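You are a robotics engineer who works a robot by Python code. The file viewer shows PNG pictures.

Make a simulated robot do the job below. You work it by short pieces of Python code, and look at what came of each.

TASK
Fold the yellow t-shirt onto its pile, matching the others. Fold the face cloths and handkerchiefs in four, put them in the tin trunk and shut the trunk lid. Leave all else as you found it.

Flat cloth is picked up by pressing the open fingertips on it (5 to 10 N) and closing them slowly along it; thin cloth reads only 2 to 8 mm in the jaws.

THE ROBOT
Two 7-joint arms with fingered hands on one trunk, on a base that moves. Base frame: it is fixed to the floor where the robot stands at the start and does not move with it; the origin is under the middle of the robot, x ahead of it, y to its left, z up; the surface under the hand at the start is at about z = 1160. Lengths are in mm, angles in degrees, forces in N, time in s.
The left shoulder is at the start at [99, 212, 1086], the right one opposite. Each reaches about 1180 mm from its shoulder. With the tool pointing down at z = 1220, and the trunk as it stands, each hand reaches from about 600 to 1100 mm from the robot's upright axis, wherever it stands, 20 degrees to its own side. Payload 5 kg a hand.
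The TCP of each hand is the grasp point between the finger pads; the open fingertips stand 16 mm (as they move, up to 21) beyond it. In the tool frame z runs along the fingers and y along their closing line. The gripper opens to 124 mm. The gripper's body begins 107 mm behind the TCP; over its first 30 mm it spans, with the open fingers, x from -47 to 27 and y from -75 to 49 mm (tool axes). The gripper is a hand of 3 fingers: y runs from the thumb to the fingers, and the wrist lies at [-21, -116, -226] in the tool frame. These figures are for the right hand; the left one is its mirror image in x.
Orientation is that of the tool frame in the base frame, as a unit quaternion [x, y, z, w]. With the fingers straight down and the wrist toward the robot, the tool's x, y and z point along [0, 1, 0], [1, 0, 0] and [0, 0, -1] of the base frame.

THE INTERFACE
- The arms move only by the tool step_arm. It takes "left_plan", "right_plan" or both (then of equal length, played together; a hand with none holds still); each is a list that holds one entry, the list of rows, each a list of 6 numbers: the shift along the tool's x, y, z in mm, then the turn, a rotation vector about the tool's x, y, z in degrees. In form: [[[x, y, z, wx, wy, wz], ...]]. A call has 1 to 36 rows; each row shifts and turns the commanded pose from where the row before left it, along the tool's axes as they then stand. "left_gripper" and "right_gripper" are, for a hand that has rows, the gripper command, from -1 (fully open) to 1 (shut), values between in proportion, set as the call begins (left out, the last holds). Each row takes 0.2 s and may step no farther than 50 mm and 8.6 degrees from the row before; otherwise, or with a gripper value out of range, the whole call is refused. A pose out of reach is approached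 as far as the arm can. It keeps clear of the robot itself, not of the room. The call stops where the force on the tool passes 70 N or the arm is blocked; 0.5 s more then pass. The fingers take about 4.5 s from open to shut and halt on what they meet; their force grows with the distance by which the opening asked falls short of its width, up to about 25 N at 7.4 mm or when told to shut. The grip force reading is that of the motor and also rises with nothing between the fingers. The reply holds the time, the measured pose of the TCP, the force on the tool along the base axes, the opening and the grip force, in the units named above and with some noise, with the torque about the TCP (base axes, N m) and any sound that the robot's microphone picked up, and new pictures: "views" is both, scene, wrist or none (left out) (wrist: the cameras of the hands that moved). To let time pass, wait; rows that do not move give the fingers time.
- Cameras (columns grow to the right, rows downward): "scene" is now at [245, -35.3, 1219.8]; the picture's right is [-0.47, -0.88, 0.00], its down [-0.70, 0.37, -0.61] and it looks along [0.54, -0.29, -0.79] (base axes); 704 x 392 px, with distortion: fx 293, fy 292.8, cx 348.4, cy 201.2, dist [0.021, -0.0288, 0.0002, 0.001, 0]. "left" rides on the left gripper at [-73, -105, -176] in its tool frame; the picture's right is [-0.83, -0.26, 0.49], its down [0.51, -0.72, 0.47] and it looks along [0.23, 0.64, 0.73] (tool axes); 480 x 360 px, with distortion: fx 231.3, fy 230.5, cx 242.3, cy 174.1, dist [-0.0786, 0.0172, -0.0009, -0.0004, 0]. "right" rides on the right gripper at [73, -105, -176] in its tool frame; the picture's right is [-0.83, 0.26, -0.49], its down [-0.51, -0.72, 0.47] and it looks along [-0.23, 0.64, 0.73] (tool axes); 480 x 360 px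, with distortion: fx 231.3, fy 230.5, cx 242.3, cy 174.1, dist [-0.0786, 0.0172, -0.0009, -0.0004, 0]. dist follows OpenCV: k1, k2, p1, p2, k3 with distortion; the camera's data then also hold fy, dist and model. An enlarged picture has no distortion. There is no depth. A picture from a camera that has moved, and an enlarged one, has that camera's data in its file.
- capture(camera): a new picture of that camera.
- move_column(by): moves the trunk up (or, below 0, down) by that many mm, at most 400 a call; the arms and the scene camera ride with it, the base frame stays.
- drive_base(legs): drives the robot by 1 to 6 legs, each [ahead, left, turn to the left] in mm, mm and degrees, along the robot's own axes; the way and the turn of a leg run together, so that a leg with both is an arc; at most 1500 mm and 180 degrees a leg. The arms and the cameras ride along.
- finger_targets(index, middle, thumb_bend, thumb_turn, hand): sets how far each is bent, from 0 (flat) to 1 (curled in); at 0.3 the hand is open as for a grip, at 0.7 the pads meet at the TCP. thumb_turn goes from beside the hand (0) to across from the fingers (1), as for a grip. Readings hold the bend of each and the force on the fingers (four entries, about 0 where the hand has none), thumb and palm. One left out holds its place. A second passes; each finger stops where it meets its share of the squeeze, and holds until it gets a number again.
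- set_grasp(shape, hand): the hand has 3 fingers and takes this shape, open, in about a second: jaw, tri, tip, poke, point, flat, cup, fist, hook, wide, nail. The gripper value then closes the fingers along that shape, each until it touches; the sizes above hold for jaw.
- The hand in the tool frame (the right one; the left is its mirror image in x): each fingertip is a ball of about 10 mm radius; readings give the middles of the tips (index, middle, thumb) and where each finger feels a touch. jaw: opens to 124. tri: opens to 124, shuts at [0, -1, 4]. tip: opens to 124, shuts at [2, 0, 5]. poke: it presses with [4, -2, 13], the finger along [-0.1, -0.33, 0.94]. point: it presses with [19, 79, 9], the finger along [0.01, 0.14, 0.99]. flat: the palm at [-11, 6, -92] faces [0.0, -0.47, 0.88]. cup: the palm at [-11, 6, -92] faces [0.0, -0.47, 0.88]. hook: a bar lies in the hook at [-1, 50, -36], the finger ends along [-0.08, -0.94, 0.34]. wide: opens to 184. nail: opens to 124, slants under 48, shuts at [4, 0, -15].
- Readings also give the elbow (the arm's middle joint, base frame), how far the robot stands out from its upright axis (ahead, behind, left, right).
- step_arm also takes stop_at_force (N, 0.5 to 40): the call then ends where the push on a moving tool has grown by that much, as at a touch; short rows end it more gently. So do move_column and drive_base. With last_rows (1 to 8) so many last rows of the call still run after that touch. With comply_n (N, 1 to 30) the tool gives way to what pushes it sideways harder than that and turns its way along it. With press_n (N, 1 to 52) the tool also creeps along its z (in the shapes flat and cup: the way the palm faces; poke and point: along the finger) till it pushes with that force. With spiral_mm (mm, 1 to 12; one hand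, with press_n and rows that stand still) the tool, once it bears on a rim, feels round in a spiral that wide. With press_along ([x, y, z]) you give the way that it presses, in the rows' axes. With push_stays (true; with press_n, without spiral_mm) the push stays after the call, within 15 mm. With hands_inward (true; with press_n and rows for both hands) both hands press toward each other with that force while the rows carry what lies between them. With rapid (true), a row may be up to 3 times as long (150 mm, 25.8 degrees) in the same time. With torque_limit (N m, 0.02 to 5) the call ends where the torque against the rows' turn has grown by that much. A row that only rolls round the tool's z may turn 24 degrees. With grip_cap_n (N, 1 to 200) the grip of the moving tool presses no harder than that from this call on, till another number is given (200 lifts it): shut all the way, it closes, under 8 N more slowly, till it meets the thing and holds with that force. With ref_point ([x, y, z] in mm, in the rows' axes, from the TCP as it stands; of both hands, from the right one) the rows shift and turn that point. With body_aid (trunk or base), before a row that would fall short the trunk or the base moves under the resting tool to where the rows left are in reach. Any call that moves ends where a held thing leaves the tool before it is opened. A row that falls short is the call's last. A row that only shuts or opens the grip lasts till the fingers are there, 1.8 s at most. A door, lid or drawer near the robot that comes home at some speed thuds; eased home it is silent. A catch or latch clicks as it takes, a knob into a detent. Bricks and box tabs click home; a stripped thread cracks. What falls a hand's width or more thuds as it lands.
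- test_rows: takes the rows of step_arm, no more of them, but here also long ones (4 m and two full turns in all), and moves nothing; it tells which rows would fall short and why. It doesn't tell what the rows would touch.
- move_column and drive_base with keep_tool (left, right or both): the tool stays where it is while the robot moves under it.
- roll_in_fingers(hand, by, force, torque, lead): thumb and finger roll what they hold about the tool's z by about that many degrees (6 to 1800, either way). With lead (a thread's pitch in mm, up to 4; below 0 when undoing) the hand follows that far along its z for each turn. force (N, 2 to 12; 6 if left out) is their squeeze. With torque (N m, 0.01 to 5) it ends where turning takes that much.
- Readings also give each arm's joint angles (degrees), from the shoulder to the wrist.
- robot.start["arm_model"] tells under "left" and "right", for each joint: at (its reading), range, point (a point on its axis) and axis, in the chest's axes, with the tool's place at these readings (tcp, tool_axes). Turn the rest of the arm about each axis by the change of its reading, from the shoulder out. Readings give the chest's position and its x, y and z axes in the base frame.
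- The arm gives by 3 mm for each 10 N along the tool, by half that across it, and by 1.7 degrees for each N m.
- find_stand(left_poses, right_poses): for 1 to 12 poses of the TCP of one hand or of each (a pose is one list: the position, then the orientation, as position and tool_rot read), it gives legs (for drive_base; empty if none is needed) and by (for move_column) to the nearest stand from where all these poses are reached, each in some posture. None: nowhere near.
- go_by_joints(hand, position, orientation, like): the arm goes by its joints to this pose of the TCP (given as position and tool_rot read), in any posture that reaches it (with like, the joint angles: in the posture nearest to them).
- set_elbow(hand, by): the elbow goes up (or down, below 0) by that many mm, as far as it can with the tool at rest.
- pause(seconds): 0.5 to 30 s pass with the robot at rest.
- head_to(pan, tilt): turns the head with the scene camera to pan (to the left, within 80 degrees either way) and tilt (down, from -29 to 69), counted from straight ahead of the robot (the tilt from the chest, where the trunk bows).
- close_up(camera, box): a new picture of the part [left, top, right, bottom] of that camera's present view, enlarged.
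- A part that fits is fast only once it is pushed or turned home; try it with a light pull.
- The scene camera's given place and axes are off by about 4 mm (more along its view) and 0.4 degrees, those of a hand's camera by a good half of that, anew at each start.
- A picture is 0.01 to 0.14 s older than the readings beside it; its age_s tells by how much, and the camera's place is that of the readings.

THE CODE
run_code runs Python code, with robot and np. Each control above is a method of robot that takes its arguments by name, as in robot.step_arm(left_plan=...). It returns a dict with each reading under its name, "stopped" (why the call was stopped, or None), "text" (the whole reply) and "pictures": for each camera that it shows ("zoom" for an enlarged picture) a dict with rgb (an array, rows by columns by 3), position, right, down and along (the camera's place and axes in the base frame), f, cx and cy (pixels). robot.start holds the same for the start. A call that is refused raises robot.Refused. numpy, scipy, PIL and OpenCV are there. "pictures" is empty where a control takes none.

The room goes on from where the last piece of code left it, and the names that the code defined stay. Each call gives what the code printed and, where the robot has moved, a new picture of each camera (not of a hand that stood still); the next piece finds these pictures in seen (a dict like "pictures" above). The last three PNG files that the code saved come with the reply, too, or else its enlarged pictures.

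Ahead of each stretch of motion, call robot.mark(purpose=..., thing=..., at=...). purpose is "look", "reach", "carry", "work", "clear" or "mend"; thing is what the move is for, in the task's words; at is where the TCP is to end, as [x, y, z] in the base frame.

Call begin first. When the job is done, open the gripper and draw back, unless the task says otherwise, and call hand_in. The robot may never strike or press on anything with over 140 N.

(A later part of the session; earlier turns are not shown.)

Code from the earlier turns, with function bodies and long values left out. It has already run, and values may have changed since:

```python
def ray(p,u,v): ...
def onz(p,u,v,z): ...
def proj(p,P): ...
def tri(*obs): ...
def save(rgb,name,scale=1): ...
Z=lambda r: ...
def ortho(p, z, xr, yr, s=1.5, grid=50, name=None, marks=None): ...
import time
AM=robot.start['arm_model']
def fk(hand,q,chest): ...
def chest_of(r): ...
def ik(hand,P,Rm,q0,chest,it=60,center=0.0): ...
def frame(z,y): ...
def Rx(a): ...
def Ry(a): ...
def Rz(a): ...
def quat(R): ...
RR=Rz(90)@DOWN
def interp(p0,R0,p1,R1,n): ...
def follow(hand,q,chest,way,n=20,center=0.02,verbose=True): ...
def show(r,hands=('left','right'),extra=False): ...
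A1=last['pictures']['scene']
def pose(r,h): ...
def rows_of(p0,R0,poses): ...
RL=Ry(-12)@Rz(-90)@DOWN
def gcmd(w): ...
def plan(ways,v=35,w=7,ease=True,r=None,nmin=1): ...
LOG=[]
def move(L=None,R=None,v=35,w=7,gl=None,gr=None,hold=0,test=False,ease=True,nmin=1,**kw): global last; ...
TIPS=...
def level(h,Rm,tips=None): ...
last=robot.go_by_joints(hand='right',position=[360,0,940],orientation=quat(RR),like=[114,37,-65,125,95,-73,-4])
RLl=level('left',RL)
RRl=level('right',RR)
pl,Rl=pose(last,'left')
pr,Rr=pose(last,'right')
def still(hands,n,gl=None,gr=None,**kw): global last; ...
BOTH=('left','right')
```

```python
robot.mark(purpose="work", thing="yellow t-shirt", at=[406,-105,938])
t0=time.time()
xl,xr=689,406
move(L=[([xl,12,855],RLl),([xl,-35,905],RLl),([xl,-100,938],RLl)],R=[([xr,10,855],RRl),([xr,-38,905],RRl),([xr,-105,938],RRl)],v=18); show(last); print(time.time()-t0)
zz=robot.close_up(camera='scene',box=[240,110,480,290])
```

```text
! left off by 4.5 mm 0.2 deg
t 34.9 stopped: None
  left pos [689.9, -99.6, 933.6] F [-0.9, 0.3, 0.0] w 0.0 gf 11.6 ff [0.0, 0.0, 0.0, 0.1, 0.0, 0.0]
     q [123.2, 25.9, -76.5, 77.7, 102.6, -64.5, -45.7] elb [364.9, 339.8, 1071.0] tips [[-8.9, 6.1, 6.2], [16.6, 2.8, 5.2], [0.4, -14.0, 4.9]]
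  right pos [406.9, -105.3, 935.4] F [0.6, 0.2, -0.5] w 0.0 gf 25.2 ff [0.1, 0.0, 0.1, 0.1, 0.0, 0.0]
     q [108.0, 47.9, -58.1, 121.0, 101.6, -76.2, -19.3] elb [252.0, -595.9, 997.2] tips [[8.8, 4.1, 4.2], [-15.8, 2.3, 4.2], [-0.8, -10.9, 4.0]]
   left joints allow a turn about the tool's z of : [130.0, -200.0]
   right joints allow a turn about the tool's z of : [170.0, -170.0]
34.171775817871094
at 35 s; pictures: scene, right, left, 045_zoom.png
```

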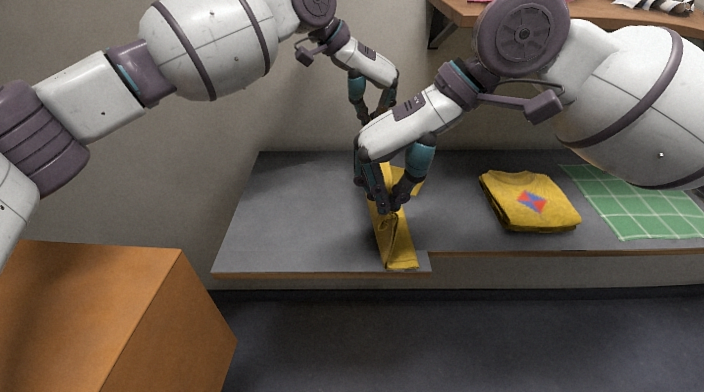

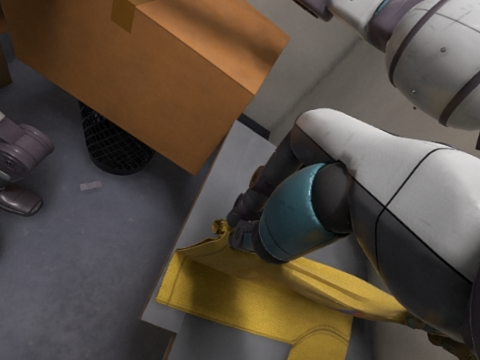

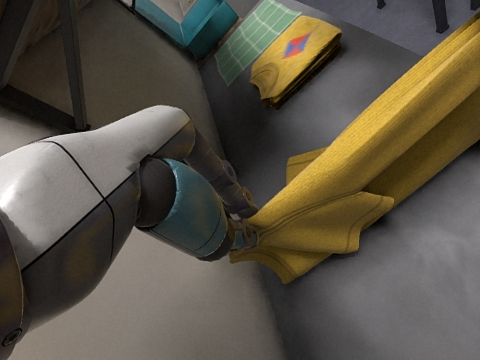

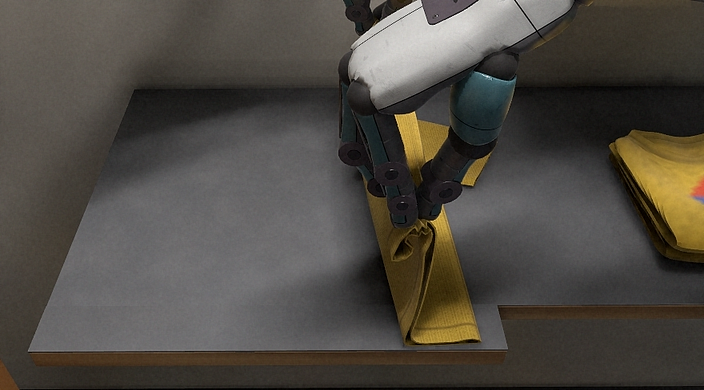

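```python
zz=robot.close_up(camera='left',box=[200,110,440,290]); save(Z(zz)['rgb'],'l.png')
T=lambda a,R0:Rx(a)@R0
wL=[([xl+1,-88,900],T(-10,RLl)),([xl+1,-55,858],T(-25,RLl)),([xl+1,-12,835],T(-35,RLl)),([xl+1,42,829],T(-35,RLl))]
wR=[([xr+1,-92,900],T(-10,RRl)),([xr+1,-57,856],T(-25,RRl)),([xr+1,-12,831],T(-35,RRl)),([xr+1,42,824],T(-35,RRl))]
move(L=wL,R=wR,v=14,w=5,test=True)
robot.mark(purpose="work", thing="yellow t-shirt", at=[407,42,824])
move(L=wL,R=wR,v=14,w=5); show(last)
zz=robot.close_up(camera='scene',box=[220,130,460,290]); save(Z(zz)['rgb'],'s.png')
```

```text
16 rows; every row is in reach
left fingertips at the last pose, as now bent (base frame): [[683.0, 33.0, 826.0], [707.0, 39.0, 830.0], [692.0, 50.0, 817.0]]
right fingertips at the last pose, as now bent (base frame): [[399.0, 43.0, 818.0], [423.0, 41.0, 819.0], [408.0, 31.0, 827.0]]
  ! left off by 95.7 mm 8.3 deg
  ! right off by 97.0 mm 8.1 deg
t 37.5 stopped: stopped in row 10 (left hand): the arm was blocked; the commanded pose is now the measured one
  left pos [689.7, -50.3, 854.2] F [-0.6, -0.6, -0.2] w 0.0 gf 11.5 ff [0.0, 0.1, 0.0, 0.0, 0.2, 0.0]
     q [102.1, 34.9, -61.7, 80.4, 118.4, -51.6, -67.5] elb [301.9, 409.0, 932.9] tips [[-7.9, 6.4, 6.0], [15.9, 4.2, 6.3], [0.6, -13.8, 5.0]]
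  right pos [406.2, -51.3, 850.5] F [1.2, -0.4, 0.1] w 0.0 gf 24.9 ff [0.0, 0.1, 0.0, 0.1, 0.0, 0.0]
     q [114.6, 31.1, -74.5, 115.9, 86.6, -91.9, -6.7] elb [341.1, -479.0, 1008.9] tips [[8.8, 4.1, 4.2], [-15.8, 1.1, 5.2], [-0.8, -10.9, 4.0]]
   left joints allow a turn about the tool's z of : [120.0, -30.0]
   right joints allow a turn about the tool's z of : [190.0, -170.0]
   the left forearm leant on something, up to 37 N : 
   stops so far : 1
   stopped in row 10 (left hand) : the arm was blocked; the commanded pose is now the measured one
at 38 s; pictures: scene, right, left, l.png, s.png
```

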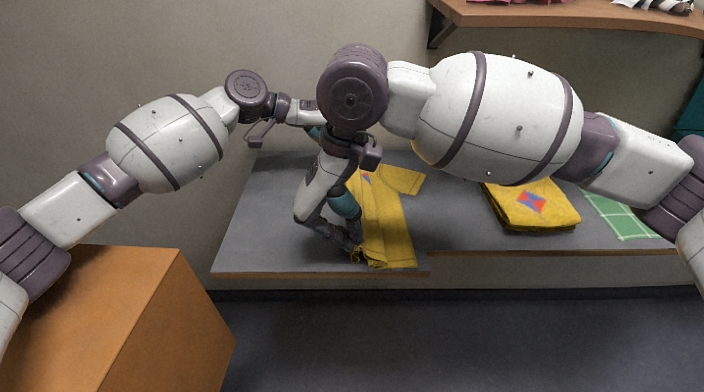

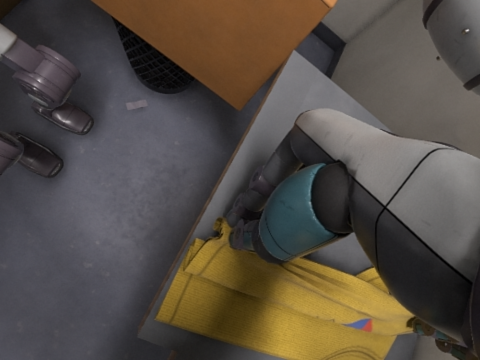

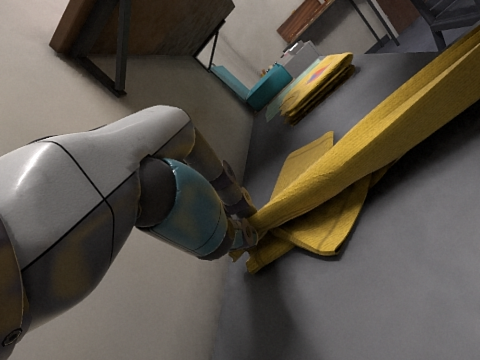

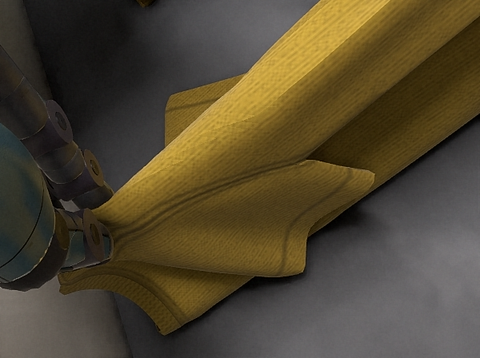

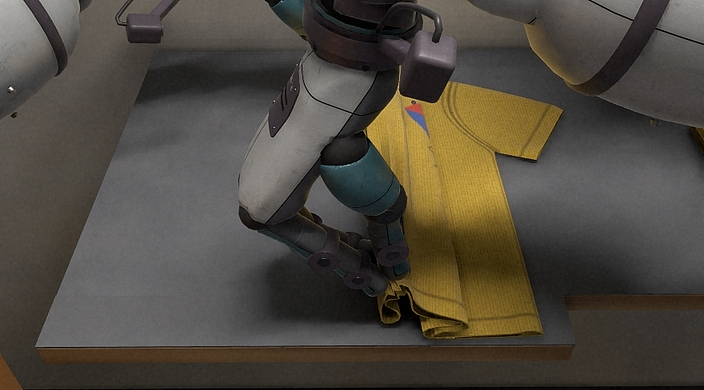

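```python
s=seen['scene']; r_=seen['right']
print('bottom corner',tri((s,235,342),(r_,240,109)))
print(s['position'],A1['position'],s['along']-A1['along'])
print(last['text'][-900:])
save(np.hstack([A1['rgb'][200:392,0:300],s['rgb'][200:392,0:300]]),'cmp.png',2.5)
zz=robot.close_up(camera='right',box=[60,0,360,170]); save(Z(zz)['rgb'],'r.png',2)
```

```text
bottom corner (array([379.4, 222.7, 515.8]), [2.3, 2.3])
[  82.8  -51.1 1233.9] [  83.4  -49.7 1234.1] [0. 0. 0.]
ght_grip_width: 0.0
right_finger_force: 24.9
right_shape: jaw
right_bend: [0.69, 0.71, 0.7, 1.0]
right_finger forces: [0.0, 0.1, 0.0, 0.1, 0.0, 0.0]
right_fingertips: [[8.8, 4.1, 4.2], [-15.8, 1.1, 5.2], [-0.8, -10.9, 4.0]]
right_joint angles: [114.6, 31.1, -74.5, 115.9, 86.6, -91.9, -6.7]
right_elbow: [341.1, -479.0, 1008.9]
left joints allow a turn about the tool's z of: [120.0, -30.0]
right joints allow a turn about the tool's z of: [190.0, -170.0]
the left forearm leant on something, up to 37 N
trunk travel left (down, up): [-274.0, 289.0]
robot x, y, heading: [-179.6, -50.1, -0.0]
stands out: [910.0, 300.0, 550.0, 520.0]
chest position: [-96.8, -51.2, 1097.2]
chest axes: [[0.8071, 0.0006, -0.5904], [0.0001, 1.0, 0.001], [0.5904, -0.0009, 0.8071]]
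head pan, tilt: [0.1, 42.1]
stops so far: 1
stopped in row 10 (left hand): the arm was blocked; the commanded pose is now the measured one
at 43 s; pictures: cmp.png, r.png
```

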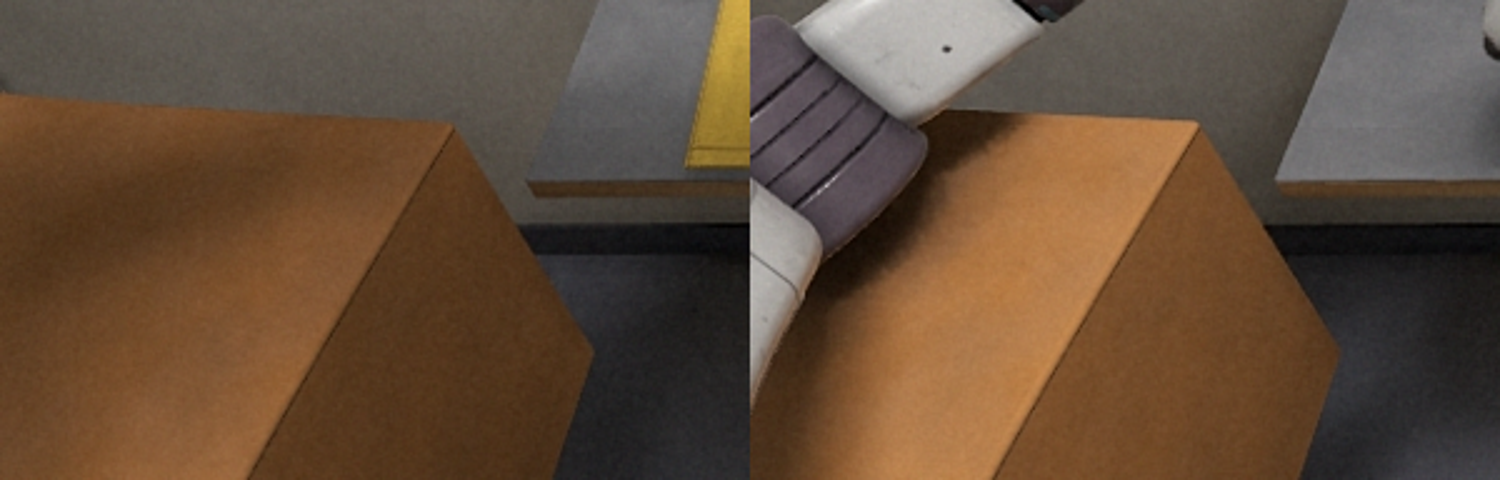

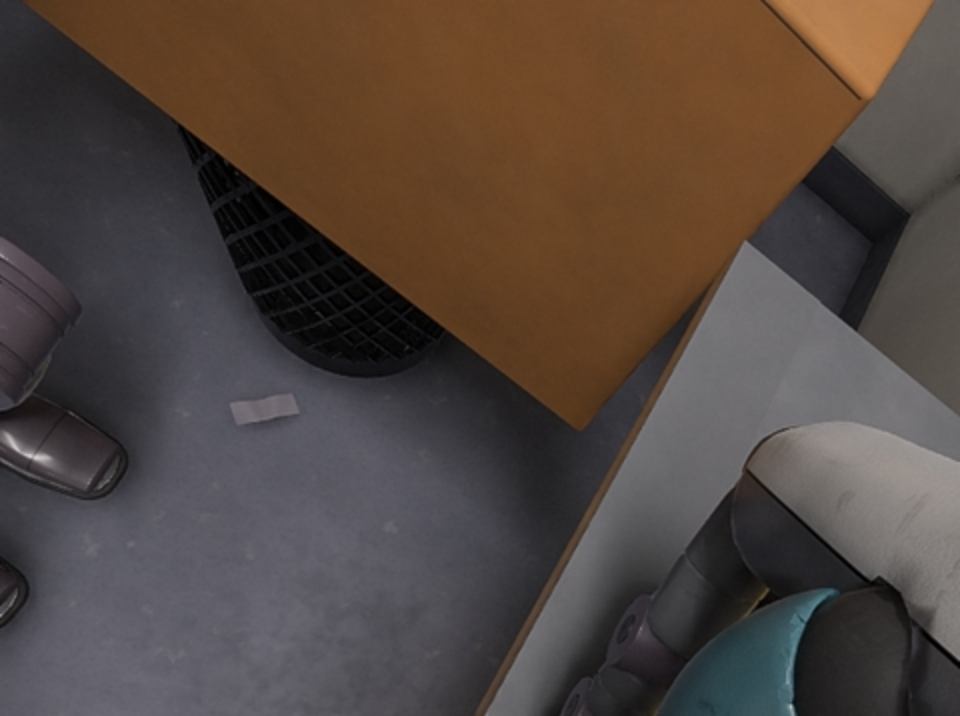

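```python
print(tri((s,179,249),(Z(zz),872/2,98/2)))
robot.mark(purpose="mend", thing="left elbow off the brown box", at=[690,-50,854])
last=robot.set_elbow(hand='left',by=150); show(last)
print(robot.test_rows(left_plan=[rows_of(*pose(last,'left'),[([xl+1,42,829],T(-33,RLl))])])['text'])
follow('left',last['left_joint angles'],chest_of(last),[([xl+1,42,829],T(-33,RLl))],center=0)
```

```text
(array([384.9, 224.6, 860. ]), [2.1, 2.1])
t 45.0 stopped: None
  left pos [690.6, -47.5, 854.4] F [-1.0, 0.1, -0.3] w 0.0 gf 10.7 ff [0.0, 0.0, 0.0, 0.0, 0.0, 0.1]
     q [127.8, 37.7, -103.8, 80.5, 162.0, -36.9, -92.4] elb [319.9, 427.2, 1087.1] tips [[-9.3, 5.3, 5.9], [15.7, 3.2, 6.3], [-0.1, -12.8, 5.1]]
  right pos [407.2, -49.6, 850.5] F [0.4, -0.4, 0.1] w 0.0 gf 24.7 ff [0.0, 0.0, 0.0, 0.0, 0.1, 0.1]
     q [114.8, 31.0, -74.4, 115.9, 86.7, -92.0, -6.7] elb [341.1, -479.0, 1008.9] tips [[8.8, 4.1, 4.2], [-15.8, 1.1, 5.2], [-0.8, -10.9, 4.0]]
   the left forearm leant on something, up to 21 N : 
   stops so far : 1
every row is in reach
left fingertips at the last pose, as now bent (base frame): [[682.0, 32.0, 826.0], [707.0, 37.0, 829.0], [691.0, 49.0, 818.0]]
left [690  42 829] q [117.  45. -93.  77. 162. -46. -99.] elb [ 281.  473. 1027.] wr [665. 267. 946.] worst 0.0
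at 45 s; pictures: scene
```

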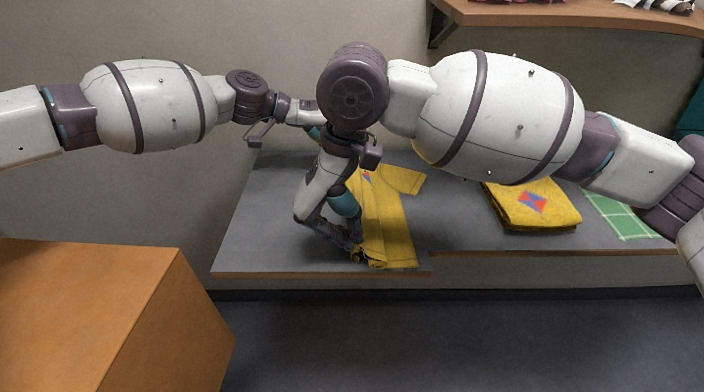

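```python
c=robot.capture(camera='left')['pictures']['left']
zz=robot.close_up(camera='left',box=[210,100,450,280]); save(Z(zz)['rgb'],'l.png',2)
for u,v in ((325,256),(345,243),(368,180),(275,232)): print(onz(c,u,v,803))
ch=chest_of(last)
for cen in (0,0.02,0.1):
    follow('left',[123.2,25.9,-76.5,77.7,102.6,-64.5,-45.7],ch,[([690,-50,854],T(-27,RLl))],center=cen,n=10)
    follow('left',last['left_joint angles'],ch,[([690,50,828],T(-25,RLl))],center=cen,n=10)
```

```text
[643.6 -14.8 803. ]
[624.9 -16.2 803. ]
[583.7 -65.7 803. ]
[692.7 -80.3 803. ]
left [690 -50 854] q [102.  35. -62.  80. 119. -52. -67.] elb [303. 409. 934.] wr [665. 161. 994.] worst 0.0
left [690  50 828] q [ 127.   44. -105.   78.  162.  -44.  -97.] elb [ 290.  468. 1079.] wr [665. 256. 975.] worst 0.0
left [690 -50 854] q [ 98.  32. -54.  80. 112. -56. -65.] elb [299. 394. 904.] wr [665. 161. 994.] worst 0.0
left [690  50 828] q [104.  42. -66.  78. 128. -55. -77.] elb [272. 460. 953.] wr [665. 256. 975.] worst 0.0
left [690 -50 854] q [ 91.  27. -41.  80. 102. -64. -62.] elb [294. 361. 858.] wr [665. 161. 994.] worst 0.0
left [690  50 828] q [ 88.  32. -35.  78. 103. -71. -68.] elb [265. 398. 848.] wr [665. 256. 975.] worst 0.0
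at 45 s; pictures: l.png
```

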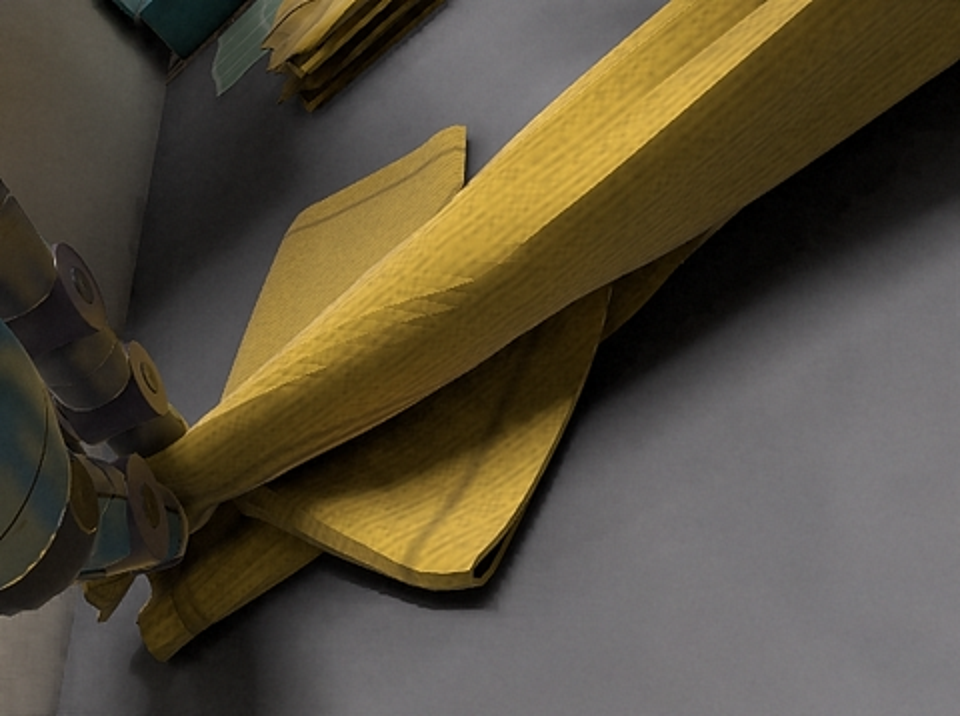

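```python
def predict(ways,poses=None,r=None,v=20,w=5,verbose=True):
    r=r or last; c=chest_of(r)
    if poses is None: _,poses=plan(ways,v,w,r=r)
    out={}
    for h in poses:
        q=np.array(r[h+'_joint angles'],float); tr=[]
        for P,Rm in poses[h]:
            q,e,ea,pts=ik(h,P,Rm,q,c); tr.append((q.copy(),pts,P,Rm,max(e,ea)))
        out[h]=tr
    return out
def boxdist(P,lo,hi):
    d=np.maximum(np.maximum(np.array(lo)-P,P-np.array(hi)),0); return np.linalg.norm(d,axis=-1)
OBST={'box':([-200,220,510],[388,800,862]),'shelf':([527,-1010,1136],[770,-200,1162]),'bracket':([640,-260,1040],[770,-215,1140]),
      'wall':([766,-3000,0],[900,3000,3000]),'tableL':([377,-196,780],[770,192,800]),'tableR':([420,-852,780],[770,-196,800]),
      'pile':([448,-497,800],[628,-345,839]),'trunk':([532,-1210,800],[730,-855,892]),'lid':([715,-1210,892],[770,-855,1090]),'cabinet':([150,-2300,0],[770,-1420,900])}
def spheres(h,pts,P,Rm):
    sg=1 if h=='right' else -1
    S=[]
    for t in np.linspace(0.3,1,5): S.append((pts[1]+(pts[3]-pts[1])*t,72,'upper'))
    for t,rad in ((0,76),(0.15,65),(0.3,55),(0.45,68),(0.6,72),(0.75,60),(0.88,42)): S.append((pts[3]+(pts[5]-pts[3])*t,rad,'fore'))
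    S.append((pts[5],58,'wrist')); S.append((pts[6],45,'flange'))
    for p,rad,n in (([-10,-55,-145],38,'hand'),([-8,-15,-115],36,'hand'),([-5,20,-90],32,'hand'),([0,-45,-85],22,'thumb'),([73,-105,-176],26,'cam')):
        S.append((P+Rm@(np.array(p)*[sg,1,1]),rad,n))
    return S
def check(ways,v=20,w=5,r=None,lim=45,skip=()):
    tr=predict(ways,r=r,v=v,w=w); SS={}
    for h in tr:
        best={}; SS[h]=[]
        for i,(q,pts,P,Rm,e) in enumerate(tr[h]):
            S=spheres(h,pts,P,Rm); SS[h].append(S)
            for c,rad,n in S:
                for o,(lo,hi) in OBST.items():
                    if o in skip: continue
                    d=boxdist(c,lo,hi)-rad
                    if d<best.get(o,(1e9,))[0]: best[o]=(round(float(d)),n,i)
        rg=np.array(AM[h]['range']); Q=np.array([t[0] for t in tr[h]]); mg=np.minimum(Q-rg[:,0],rg[:,1]-Q).min(0)
        print(h,len(Q),'rows; end q',Q[-1].round(),'elb',tr[h][-1][1][3].round(),'err %.1f'%max(t[4] for t in tr[h]),'minmargin J%d %.0f'%(mg.argmin()+1,mg.min()),'| near:',{o:b for o,b in best.items() if b[0]<lim})
    rr=r or last
    for h in BOTH:
        if h not in SS:
            p,Rm,pts,_=fk(h,rr[h+'_joint angles'],chest_of(rr)); SS[h]=[spheres(h,pts,p,Rm)]*len(next(iter(SS.values())))
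    b=min((round(float(np.linalg.norm(a[0]-c[0])-a[1]-c[1])),a[2],c[2],i) for i,(A,C) in enumerate(zip(SS['left'],SS['right'])) for a in A for c in C)
    print('  arm-arm',b)
    return tr
wL=[([xl+1,-12,837],T(-26,RLl)),([xl+1,35,829],T(-26,RLl)),([xl+1,90,828],T(-26,RLl))]
wR=[([xr+1,-12,832],T(-33,RRl)),([xr+1,35,824],T(-35,RRl)),([xr+1,90,824],T(-35,RRl))]
check(dict(left=wL,right=wR),lim=150)
robot.mark(purpose="work", thing="yellow t-shirt", at=[407,90,824])
move(L=wL,R=wR,v=14,w=5); show(last)
zz=robot.close_up(camera='scene',box=[200,130,440,290]); save(Z(zz)['rgb'],'s.png',1.5)
```

```text
left 9 rows; end q [ 125.   46. -103.   77.  162.  -48.  -98.] elb [ 275.  485. 1070.] err 0.0 minmargin J5 2 | near: {'box': (107, 'fore', 8), 'wall': (43, 'wrist', 1), 'tableL': (58, 'thumb', 8)}
right 9 rows; end q [117.  11. -81. 102.  82. -96.  -0.] elb [ 391. -316. 1012.] err 0.0 minmargin J6 19 | near: {'box': (40, 'hand', 8), 'shelf': (77, 'fore', 1), 'tableL': (55, 'hand', 5), 'tableR': (138, 'fore', 6), 'pile': (107, 'fore', 6)}
  arm-arm (142, 'cam', 'hand', 4)
t 47.9 stopped: None
  left pos [689.5, 89.2, 828.4] F [-1.1, -0.2, -0.2] w 0.0 gf 11.1 ff [0.1, 0.1, 0.0, 0.1, 0.0, 0.1]
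     q [109.9, 46.2, -77.4, 76.5, 140.7, -53.9, -85.7] elb [264.0, 483.1, 992.9] tips [[-9.3, 5.3, 5.9], [15.7, 3.2, 6.3], [-0.1, -12.8, 5.1]]
  right pos [406.7, 89.6, 823.9] F [0.4, -0.6, -0.3] w 0.0 gf 25.5 ff [0.1, 0.0, 0.0, 0.0, 0.0, 0.1]
     q [116.4, 10.8, -80.8, 102.0, 81.9, -96.3, -0.1] elb [391.1, -315.8, 1011.1] tips [[8.8, 4.1, 4.2], [-15.8, 1.1, 5.2], [-0.8, -10.9, 4.0]]
   left joints allow a turn about the tool's z of : [110.0, -50.0]
   right joints allow a turn about the tool's z of : [150.0, -100.0]
   stops so far : 1
at 48 s; pictures: scene, right, left, s.png
```

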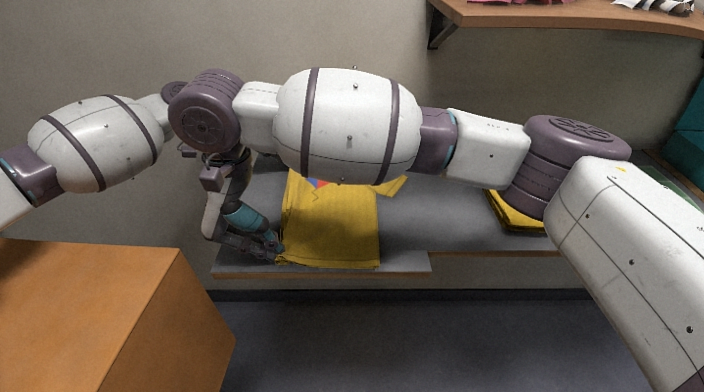

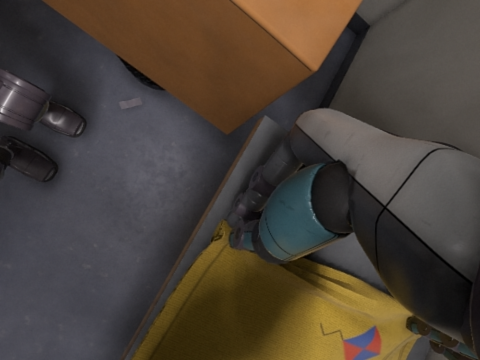

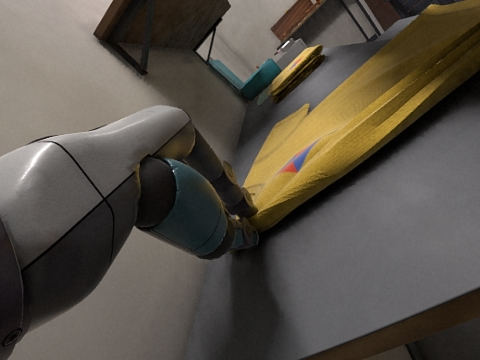

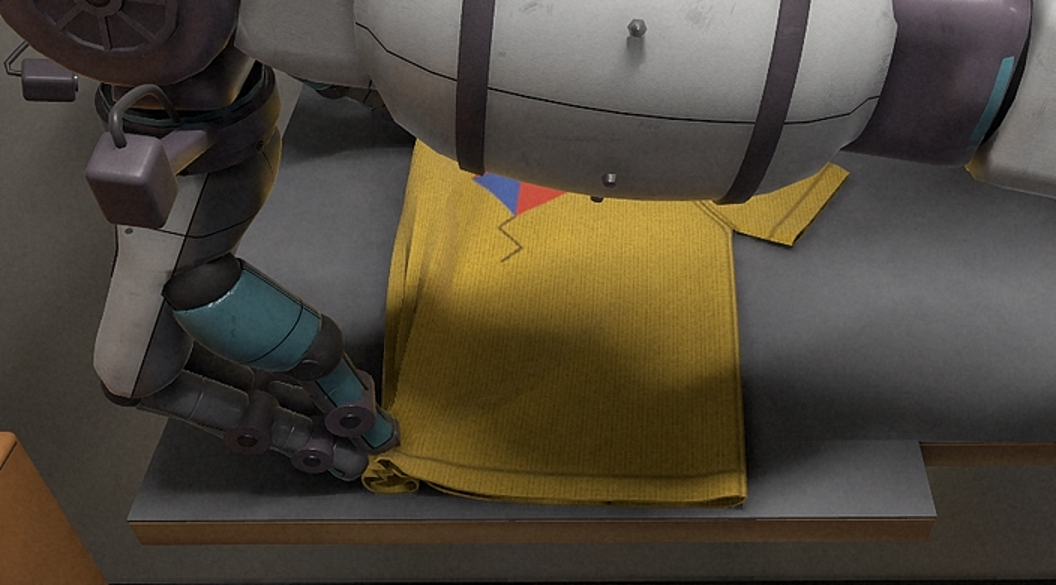

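```python
s=seen['scene']; print(onz(Z(zz),746/1.5,500/1.5,804),onz(Z(zz),733/1.5,232/1.5,804))
robot.mark(purpose="clear", thing="yellow t-shirt", at=[407,100,845])
pl,Rl=pose(last,'left'); pr,Rr=pose(last,'right')
wL=[(pl+[0,6,10],Rl),(pl+[0,12,32],Rl),([688,40,885],T(-12,RLl)),([688,-32,865],RLl)]
wR=[(pr+[0,6,10],Rr),(pr+[0,12,32],Rr),([406,40,885],T(-15,RRl)),([406,-32,865],RRl)]
check(dict(left=wL,right=wR),lim=60)
move(L=wL,R=wR,v=[2.4,9,22,22],w=5,gl=gcmd(50),gr=gcmd(50),ease=False,hold=0); show(last)
zz=robot.close_up(camera='scene',box=[200,130,440,290]); save(Z(zz)['rgb'],'s.png',1.5)
```

```text
[ 388.6 -104.2  804. ] [ 586.3 -111.5  804. ]
left 11 rows; end q [130.  33. -95.  81. 116. -52. -55.] elb [ 339.  394. 1107.] err 0.0 minmargin J5 23 | near: {'box': (58, 'fore', 0), 'wall': (42, 'wrist', 2)}
right 11 rows; end q [102.  40. -61. 121.  90. -74. -15.] elb [ 281. -542.  941.] err 0.0 minmargin J6 17 | near: {'box': (39, 'hand', 0)}
  arm-arm (142, 'fore', 'hand', 1)
t 53.0 stopped: None
  left pos [688.5, -32.5, 864.0] F [-0.3, 0.1, 0.0] w 51.2 gf 0.0 ff [0.0, 0.0, 0.0, 0.0, 0.0, 0.1]
     q [129.8, 33.1, -95.8, 81.1, 116.3, -51.7, -54.9] elb [339.9, 393.1, 1107.9] tips [[-7.6, 35.2, 4.7], [16.3, 34.4, 4.9], [-0.2, -35.7, 3.2]]
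  right pos [406.2, -31.5, 864.5] F [0.0, -0.3, 0.1] w 51.2 gf 0.0 ff [0.0, 0.0, 0.0, 0.0, 0.0, 0.0]
     q [102.2, 39.7, -61.2, 120.5, 90.1, -73.4, -15.7] elb [280.8, -542.9, 942.8] tips [[8.7, 34.8, 4.4], [-15.0, 34.7, 4.5], [0.2, -35.7, 2.1]]
   left joints allow a turn about the tool's z of : [130.0, -30.0]
   right joints allow a turn about the tool's z of : [160.0, -170.0]
   stops so far : 1
at 53 s; pictures: scene, right, left, s.png
```

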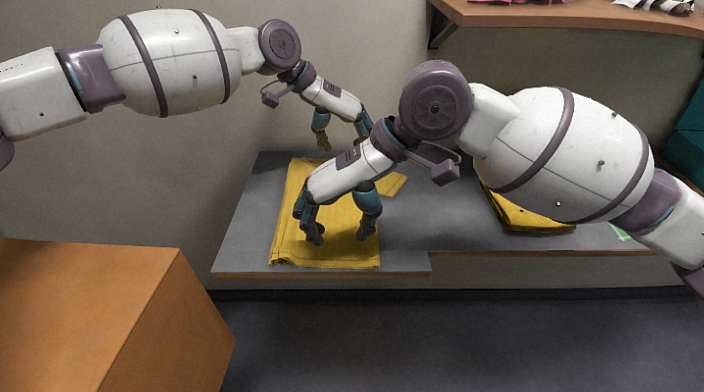

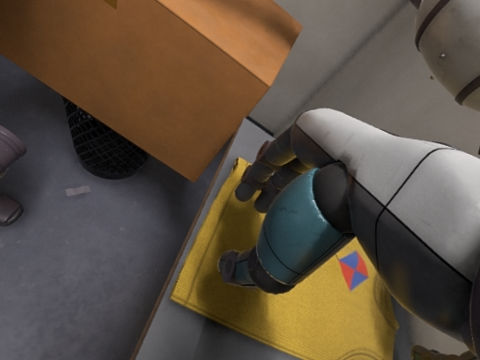

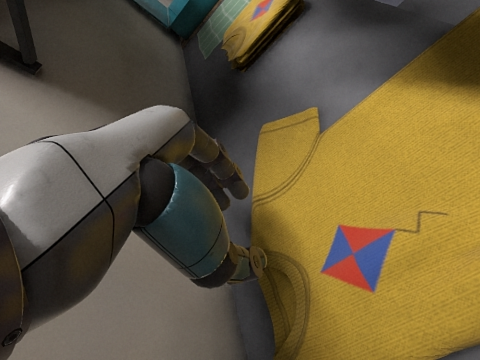

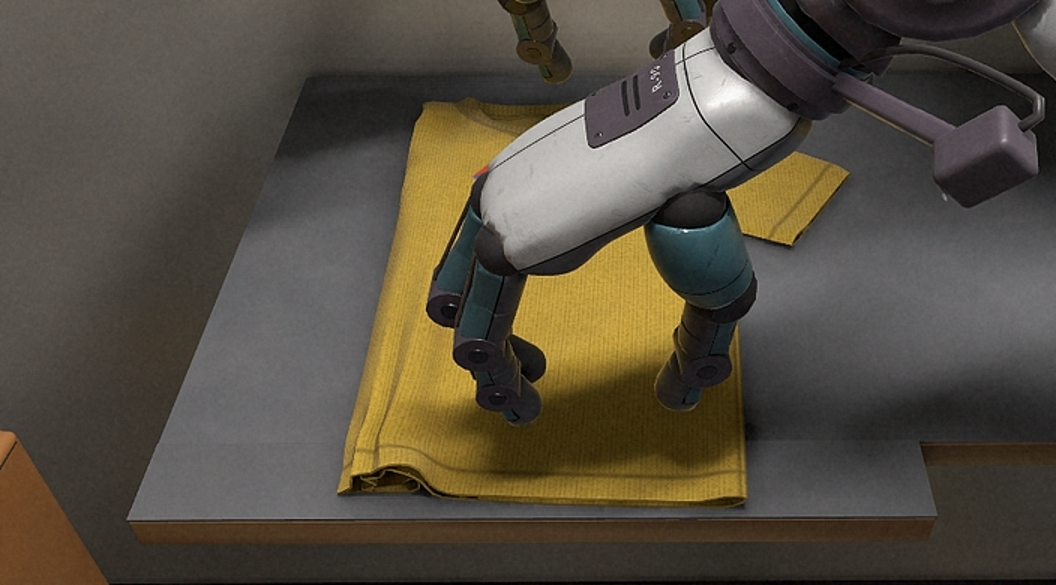

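```python
Zs=Z(zz)
ortho(Zs,805,(360,780),(-220,160),s=2.4,grid=20,name='o1.png')
ortho(seen['left'],805,(360,780),(-220,160),s=2.4,grid=20,name='o2.png')
zz2=robot.close_up(camera='scene',box=[262,235,332,275]); save(Z(zz2)['rgb'],'s.png',1.5)
```

```text
at 53 s; pictures: o1.png, o2.png, s.png
```

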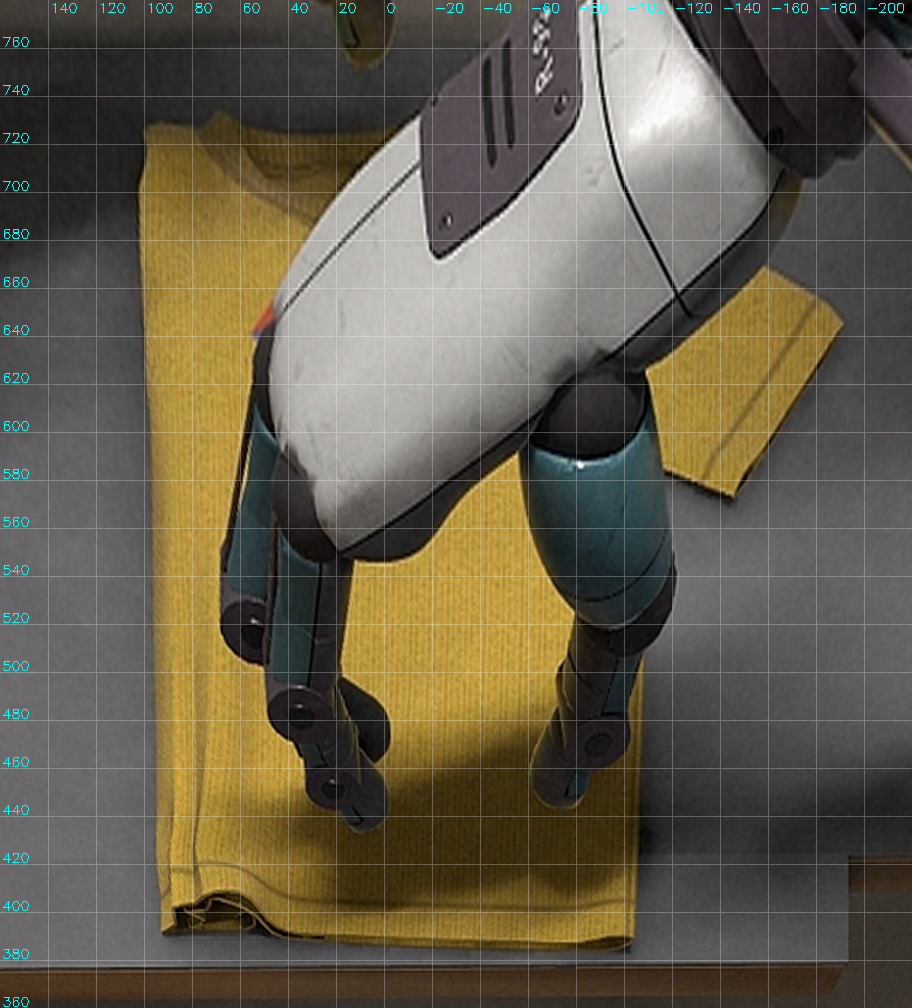

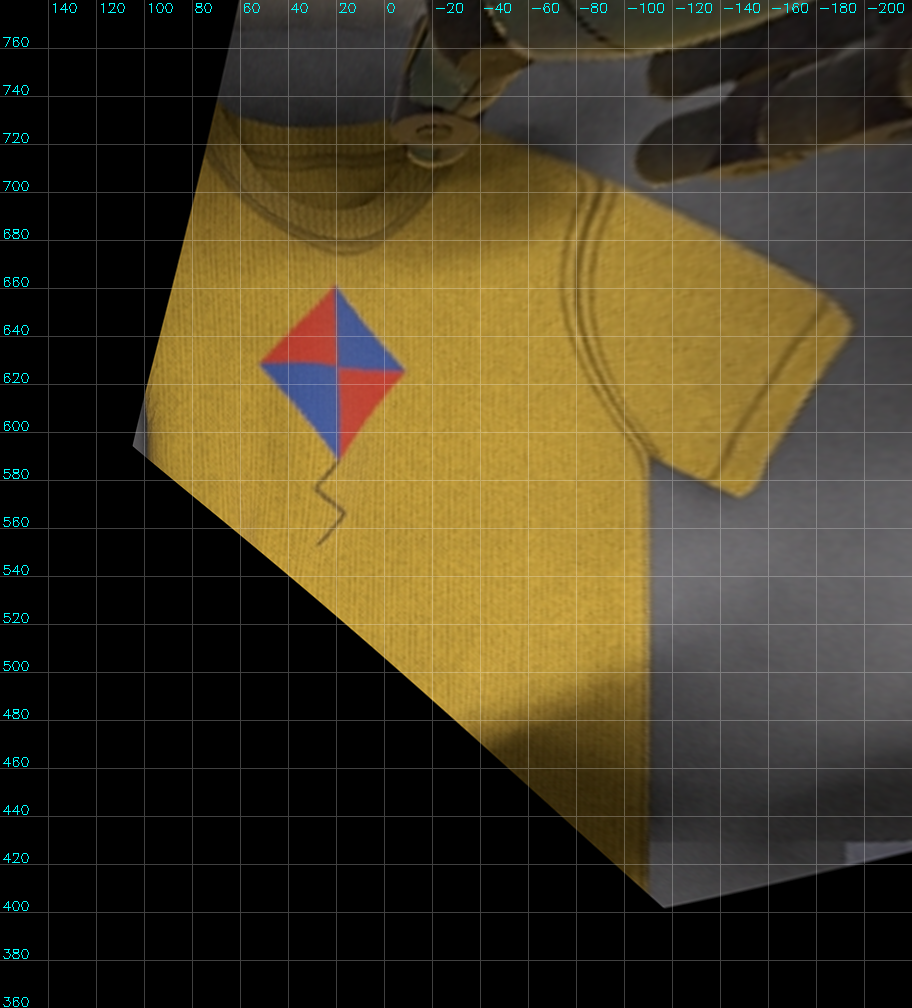

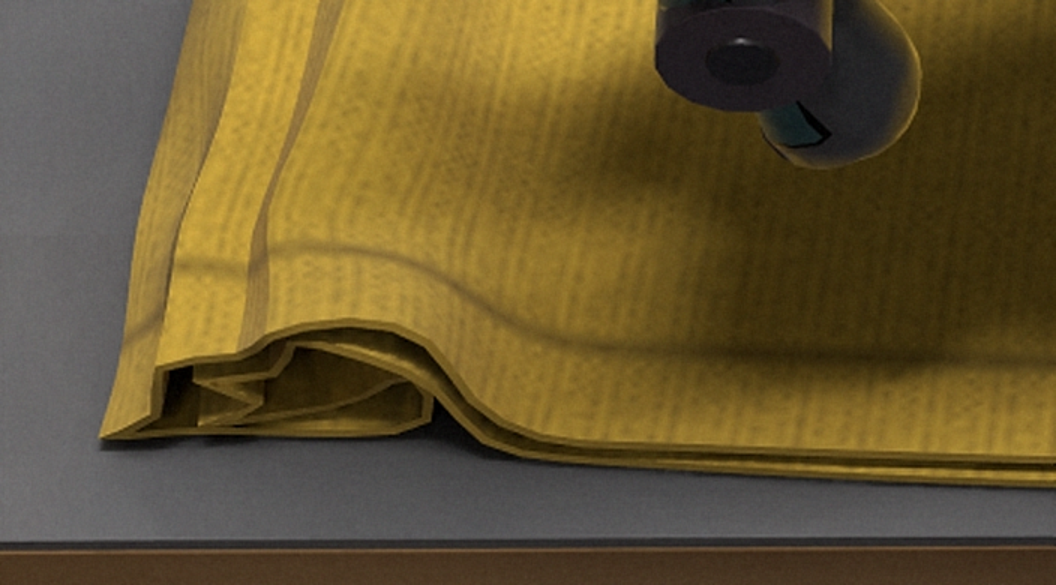

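```python
def pinch(hands,shift=None,w0=50,press=7,n_press=7,extra=3):
    """press on, then shut the fingers while the tool shifts by shift[h] (base frame)"""
    global last
    still(hands,n_press,press_n=press); show(last,hands)
    n=int(np.ceil(w0/124*4.5/0.2))
    a={}
    for h in hands:
        p,Rm=pose(last,h); d=np.array(shift[h],float) if shift else np.zeros(3)
        a[h+'_plan']=[[[round(float(x),3) for x in Rm.T@d/n]+[0,0,0]]*n+[[0]*6]*extra]; a[h+'_gripper']=1
    last=robot.step_arm(**a,press_n=press); LOG.append(last); show(last,hands)
robot.mark(purpose="reach", thing="yellow t-shirt", at=[405,-45,817])
move(L=[([686,-52,828],RLl)],R=[([405,-45,826],RRl)],gl=gcmd(46),gr=gcmd(46),v=12); 
robot.mark(purpose="work", thing="yellow t-shirt", at=[405,-23,817])
pinch(BOTH,shift=dict(left=[0,22,0],right=[0,22,0]),w0=46)
zz=robot.close_up(camera='scene',box=[250,200,410,290]); save(Z(zz)['rgb'],'s.png',1.5)
```

```text
t 56.5 stopped: None
  left pos [688.7, -53.1, 820.2] F [-2.4, 0.1, 7.8] w 45.0 gf 0.1 ff [0.0, 0.1, 0.0, 0.0, 1.9, 0.0]
     q [126.6, 31.1, -96.0, 80.2, 113.8, -49.1, -54.9] elb [348.1, 379.0, 1083.1] tips [[-8.6, 32.9, 4.3], [16.2, 31.9, 5.2], [1.0, -33.8, 4.4]]
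  right pos [404.5, -44.6, 816.6] F [0.6, -0.2, 5.5] w 46.8 gf 0.0 ff [0.0, 0.1, 0.0, 0.0, 0.0, 0.0]
     q [98.0, 41.7, -62.3, 120.8, 87.3, -71.2, -18.8] elb [261.0, -555.8, 919.0] tips [[9.0, 32.9, 5.2], [-15.5, 31.9, 4.1], [0.3, -33.0, 2.9]]
   left_mean force : [-0.97, 0.34, 3.84]
   left_touch : [None, None, [-5.3, -39.3, 16.2]]
   right_mean force : [0.48, -0.21, 3.17]
   left joints allow a turn about the tool's z of : [130.0, -30.0]
   right joints allow a turn about the tool's z of : [160.0, -170.0]
   stops so far : 1
t 59.4 stopped: None
  left pos [688.9, -32.3, 820.3] F [-0.2, -0.8, 5.9] w 0.0 gf 25.5 ff [0.0, 0.1, 0.0, 0.0, 0.0, 0.0]
     q [125.8, 33.2, -94.7, 80.7, 114.3, -50.0, -56.6] elb [340.2, 394.1, 1077.1] tips [[-8.1, 6.6, 5.8], [15.3, 3.5, 3.8], [0.3, -12.3, 4.8]]
  right pos [405.5, -24.0, 816.4] F [0.7, -1.6, 6.2] w 0.0 gf 24.7 ff [0.1, 0.1, 0.1, 0.1, 0.0, 0.1]
     q [98.3, 39.2, -62.9, 120.1, 85.8, -71.3, -17.0] elb [273.0, -539.1, 914.9] tips [[11.7, 4.3, 3.6], [-15.6, 1.6, 4.6], [0.1, -12.7, 4.1]]
   left_mean force : [-1.02, -1.15, 7.15]
   right_mean force : [0.32, -1.5, 6.47]
   left joints allow a turn about the tool's z of : [130.0, -30.0]
   right joints allow a turn about the tool's z of : [160.0, -170.0]
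   stops so far : 1
at 60 s; pictures: scene, right, left, s.png
```

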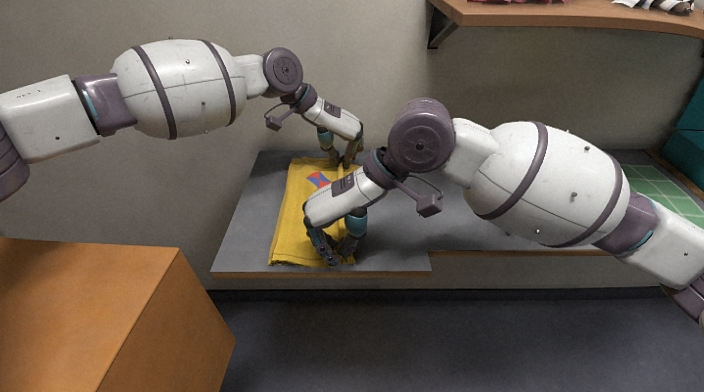

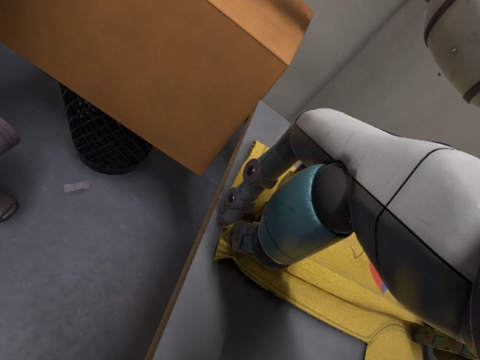

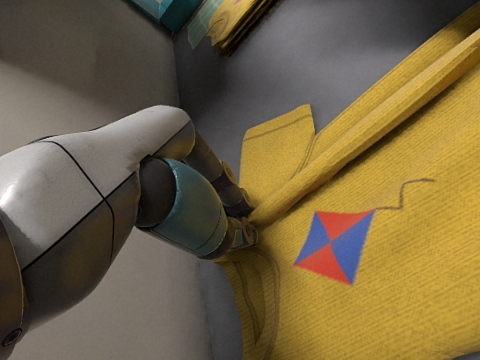

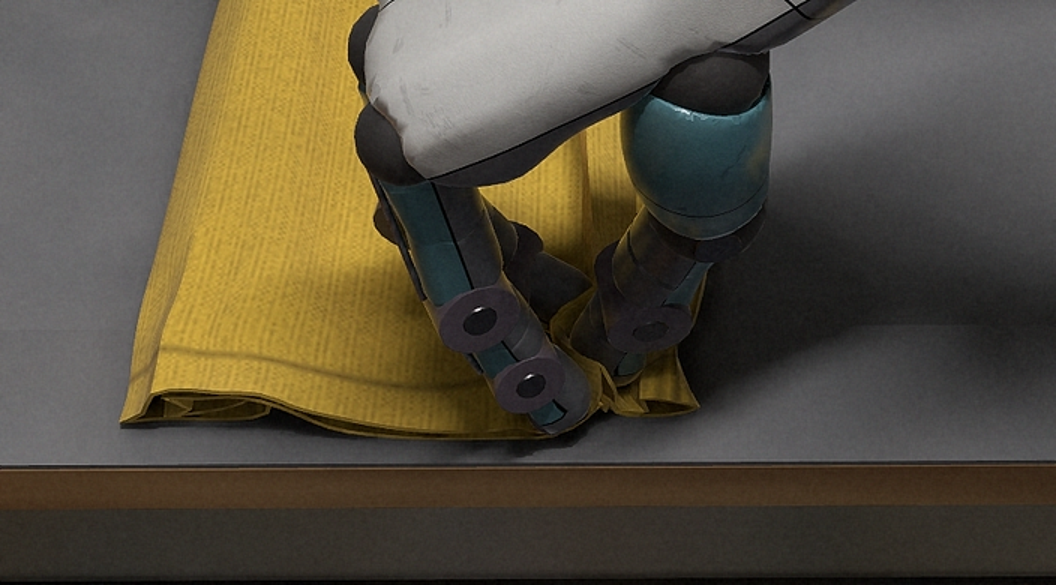

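```python
xl,xr=689,406
wL=[([xl,-18,858],T(5,RLl)),([xl,20,902],T(18,RLl)),([xl,68,926],T(32,RLl))]
wR=[([xr,-12,856],T(5,RRl)),([xr,24,900],T(18,RRl)),([xr,70,924],T(32,RRl))]
wL2=[([xl,50,882],T(35,RLl)),([xl,12,840],T(35,RLl)),([xl,-18,829],T(35,RLl)),([xl,-48,826],T(35,RLl))]
wR2=[([xr,52,880],T(33,RRl)),([xr,16,838],T(33,RRl)),([xr,-13,829],T(33,RRl)),([xr,-42,828],T(33,RRl))]
check(dict(left=wL+wL2,right=wR+wR2),lim=80)
robot.mark(purpose="work", thing="yellow t-shirt", at=[406,70,924])
move(L=wL,R=wR,v=16,w=5); show(last)
zz=robot.close_up(camera='scene',box=[220,110,460,290]); save(Z(zz)['rgb'],'s.png',1.5)
```

```text
left 18 rows; end q [ 137.   16. -109.   73.  100.  -69.  -42.] elb [ 383.  260. 1160.] err 0.0 minmargin J1 27 | near: {'wall': (44, 'wrist', 4), 'tableL': (58, 'hand', 16)}
right 18 rows; end q [ 75.  47. -45. 120. 108. -50. -45.] elb [ 157. -594.  833.] err 0.0 minmargin J4 23 | near: {'shelf': (65, 'wrist', 4), 'tableL': (51, 'thumb', 17), 'tableR': (65, 'fore', 14), 'pile': (59, 'fore', 15)}
  arm-arm (143, 'cam', 'hand', 16)
  ! left off by 3.4 mm 0.2 deg
t 62.4 stopped: None
  left pos [688.6, 68.6, 922.7] F [-0.1, 0.7, 0.4] w 0.0 gf 24.6 ff [0.0, 0.1, 0.1, 0.0, 0.0, 0.0]
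     q [142.5, 28.5, -105.7, 78.7, 104.0, -73.6, -48.9] elb [342.0, 360.1, 1200.7] tips [[-7.4, 6.2, 5.8], [15.3, 3.5, 3.8], [0.3, -12.3, 4.8]]
  right pos [406.3, 70.7, 921.4] F [0.5, -0.1, -0.1] w 0.0 gf 24.5 ff [0.0, 0.0, 0.0, 0.1, 0.0, 0.1]
     q [89.3, 35.1, -51.1, 120.2, 94.4, -50.8, -22.5] elb [260.1, -514.1, 860.9] tips [[3.9, 5.1, 5.2], [-15.8, 2.4, 5.2], [-2.7, -10.8, 3.1]]
   left joints allow a turn about the tool's z of : [120.0, -210.0]
   right joints allow a turn about the tool's z of : [160.0, -170.0]
   stops so far : 1
at 63 s; pictures: scene, right, left, s.png
```

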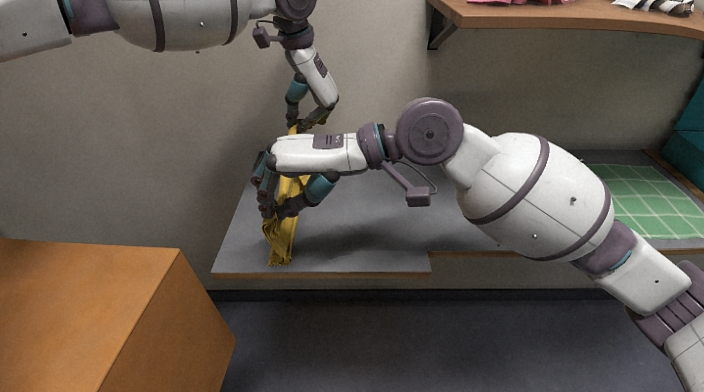

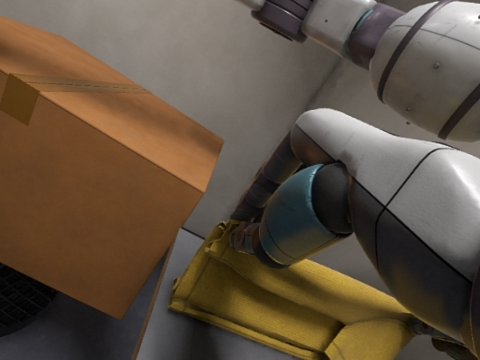

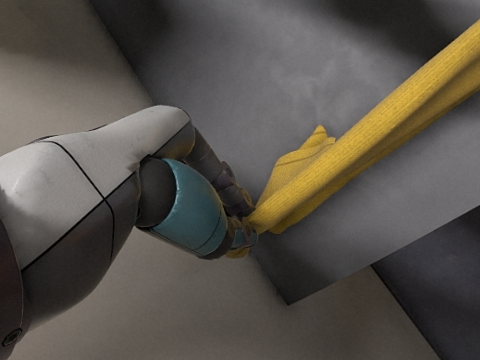

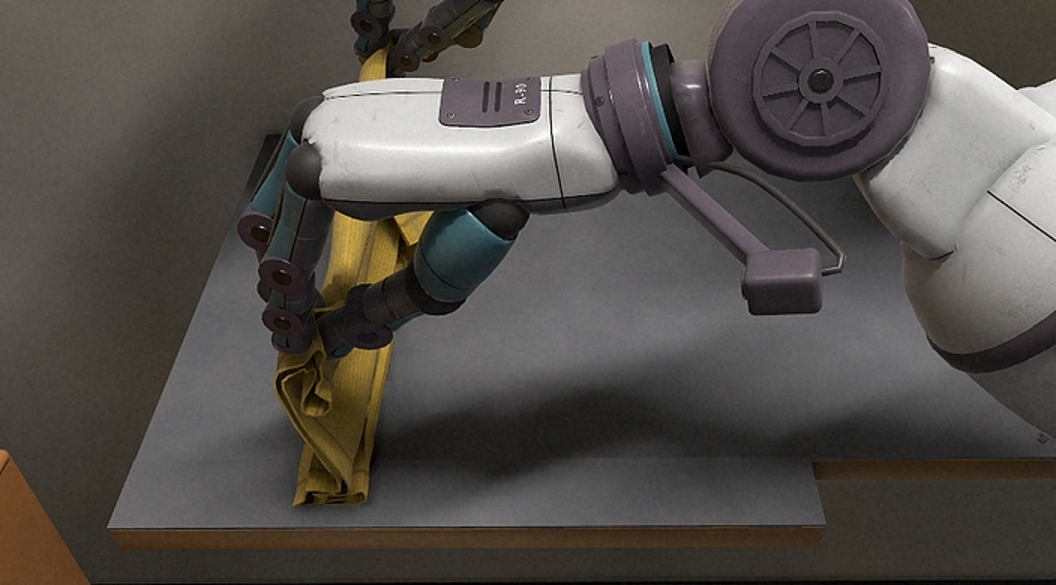

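```python
za=robot.close_up(camera='right',box=[160,210,430,360]); save(Z(za)['rgb'],'r.png',2)
zb=robot.close_up(camera='left',box=[220,90,400,260]); save(Z(zb)['rgb'],'l.png',2)
```

```text
at 63 s; pictures: r.png, l.png
```

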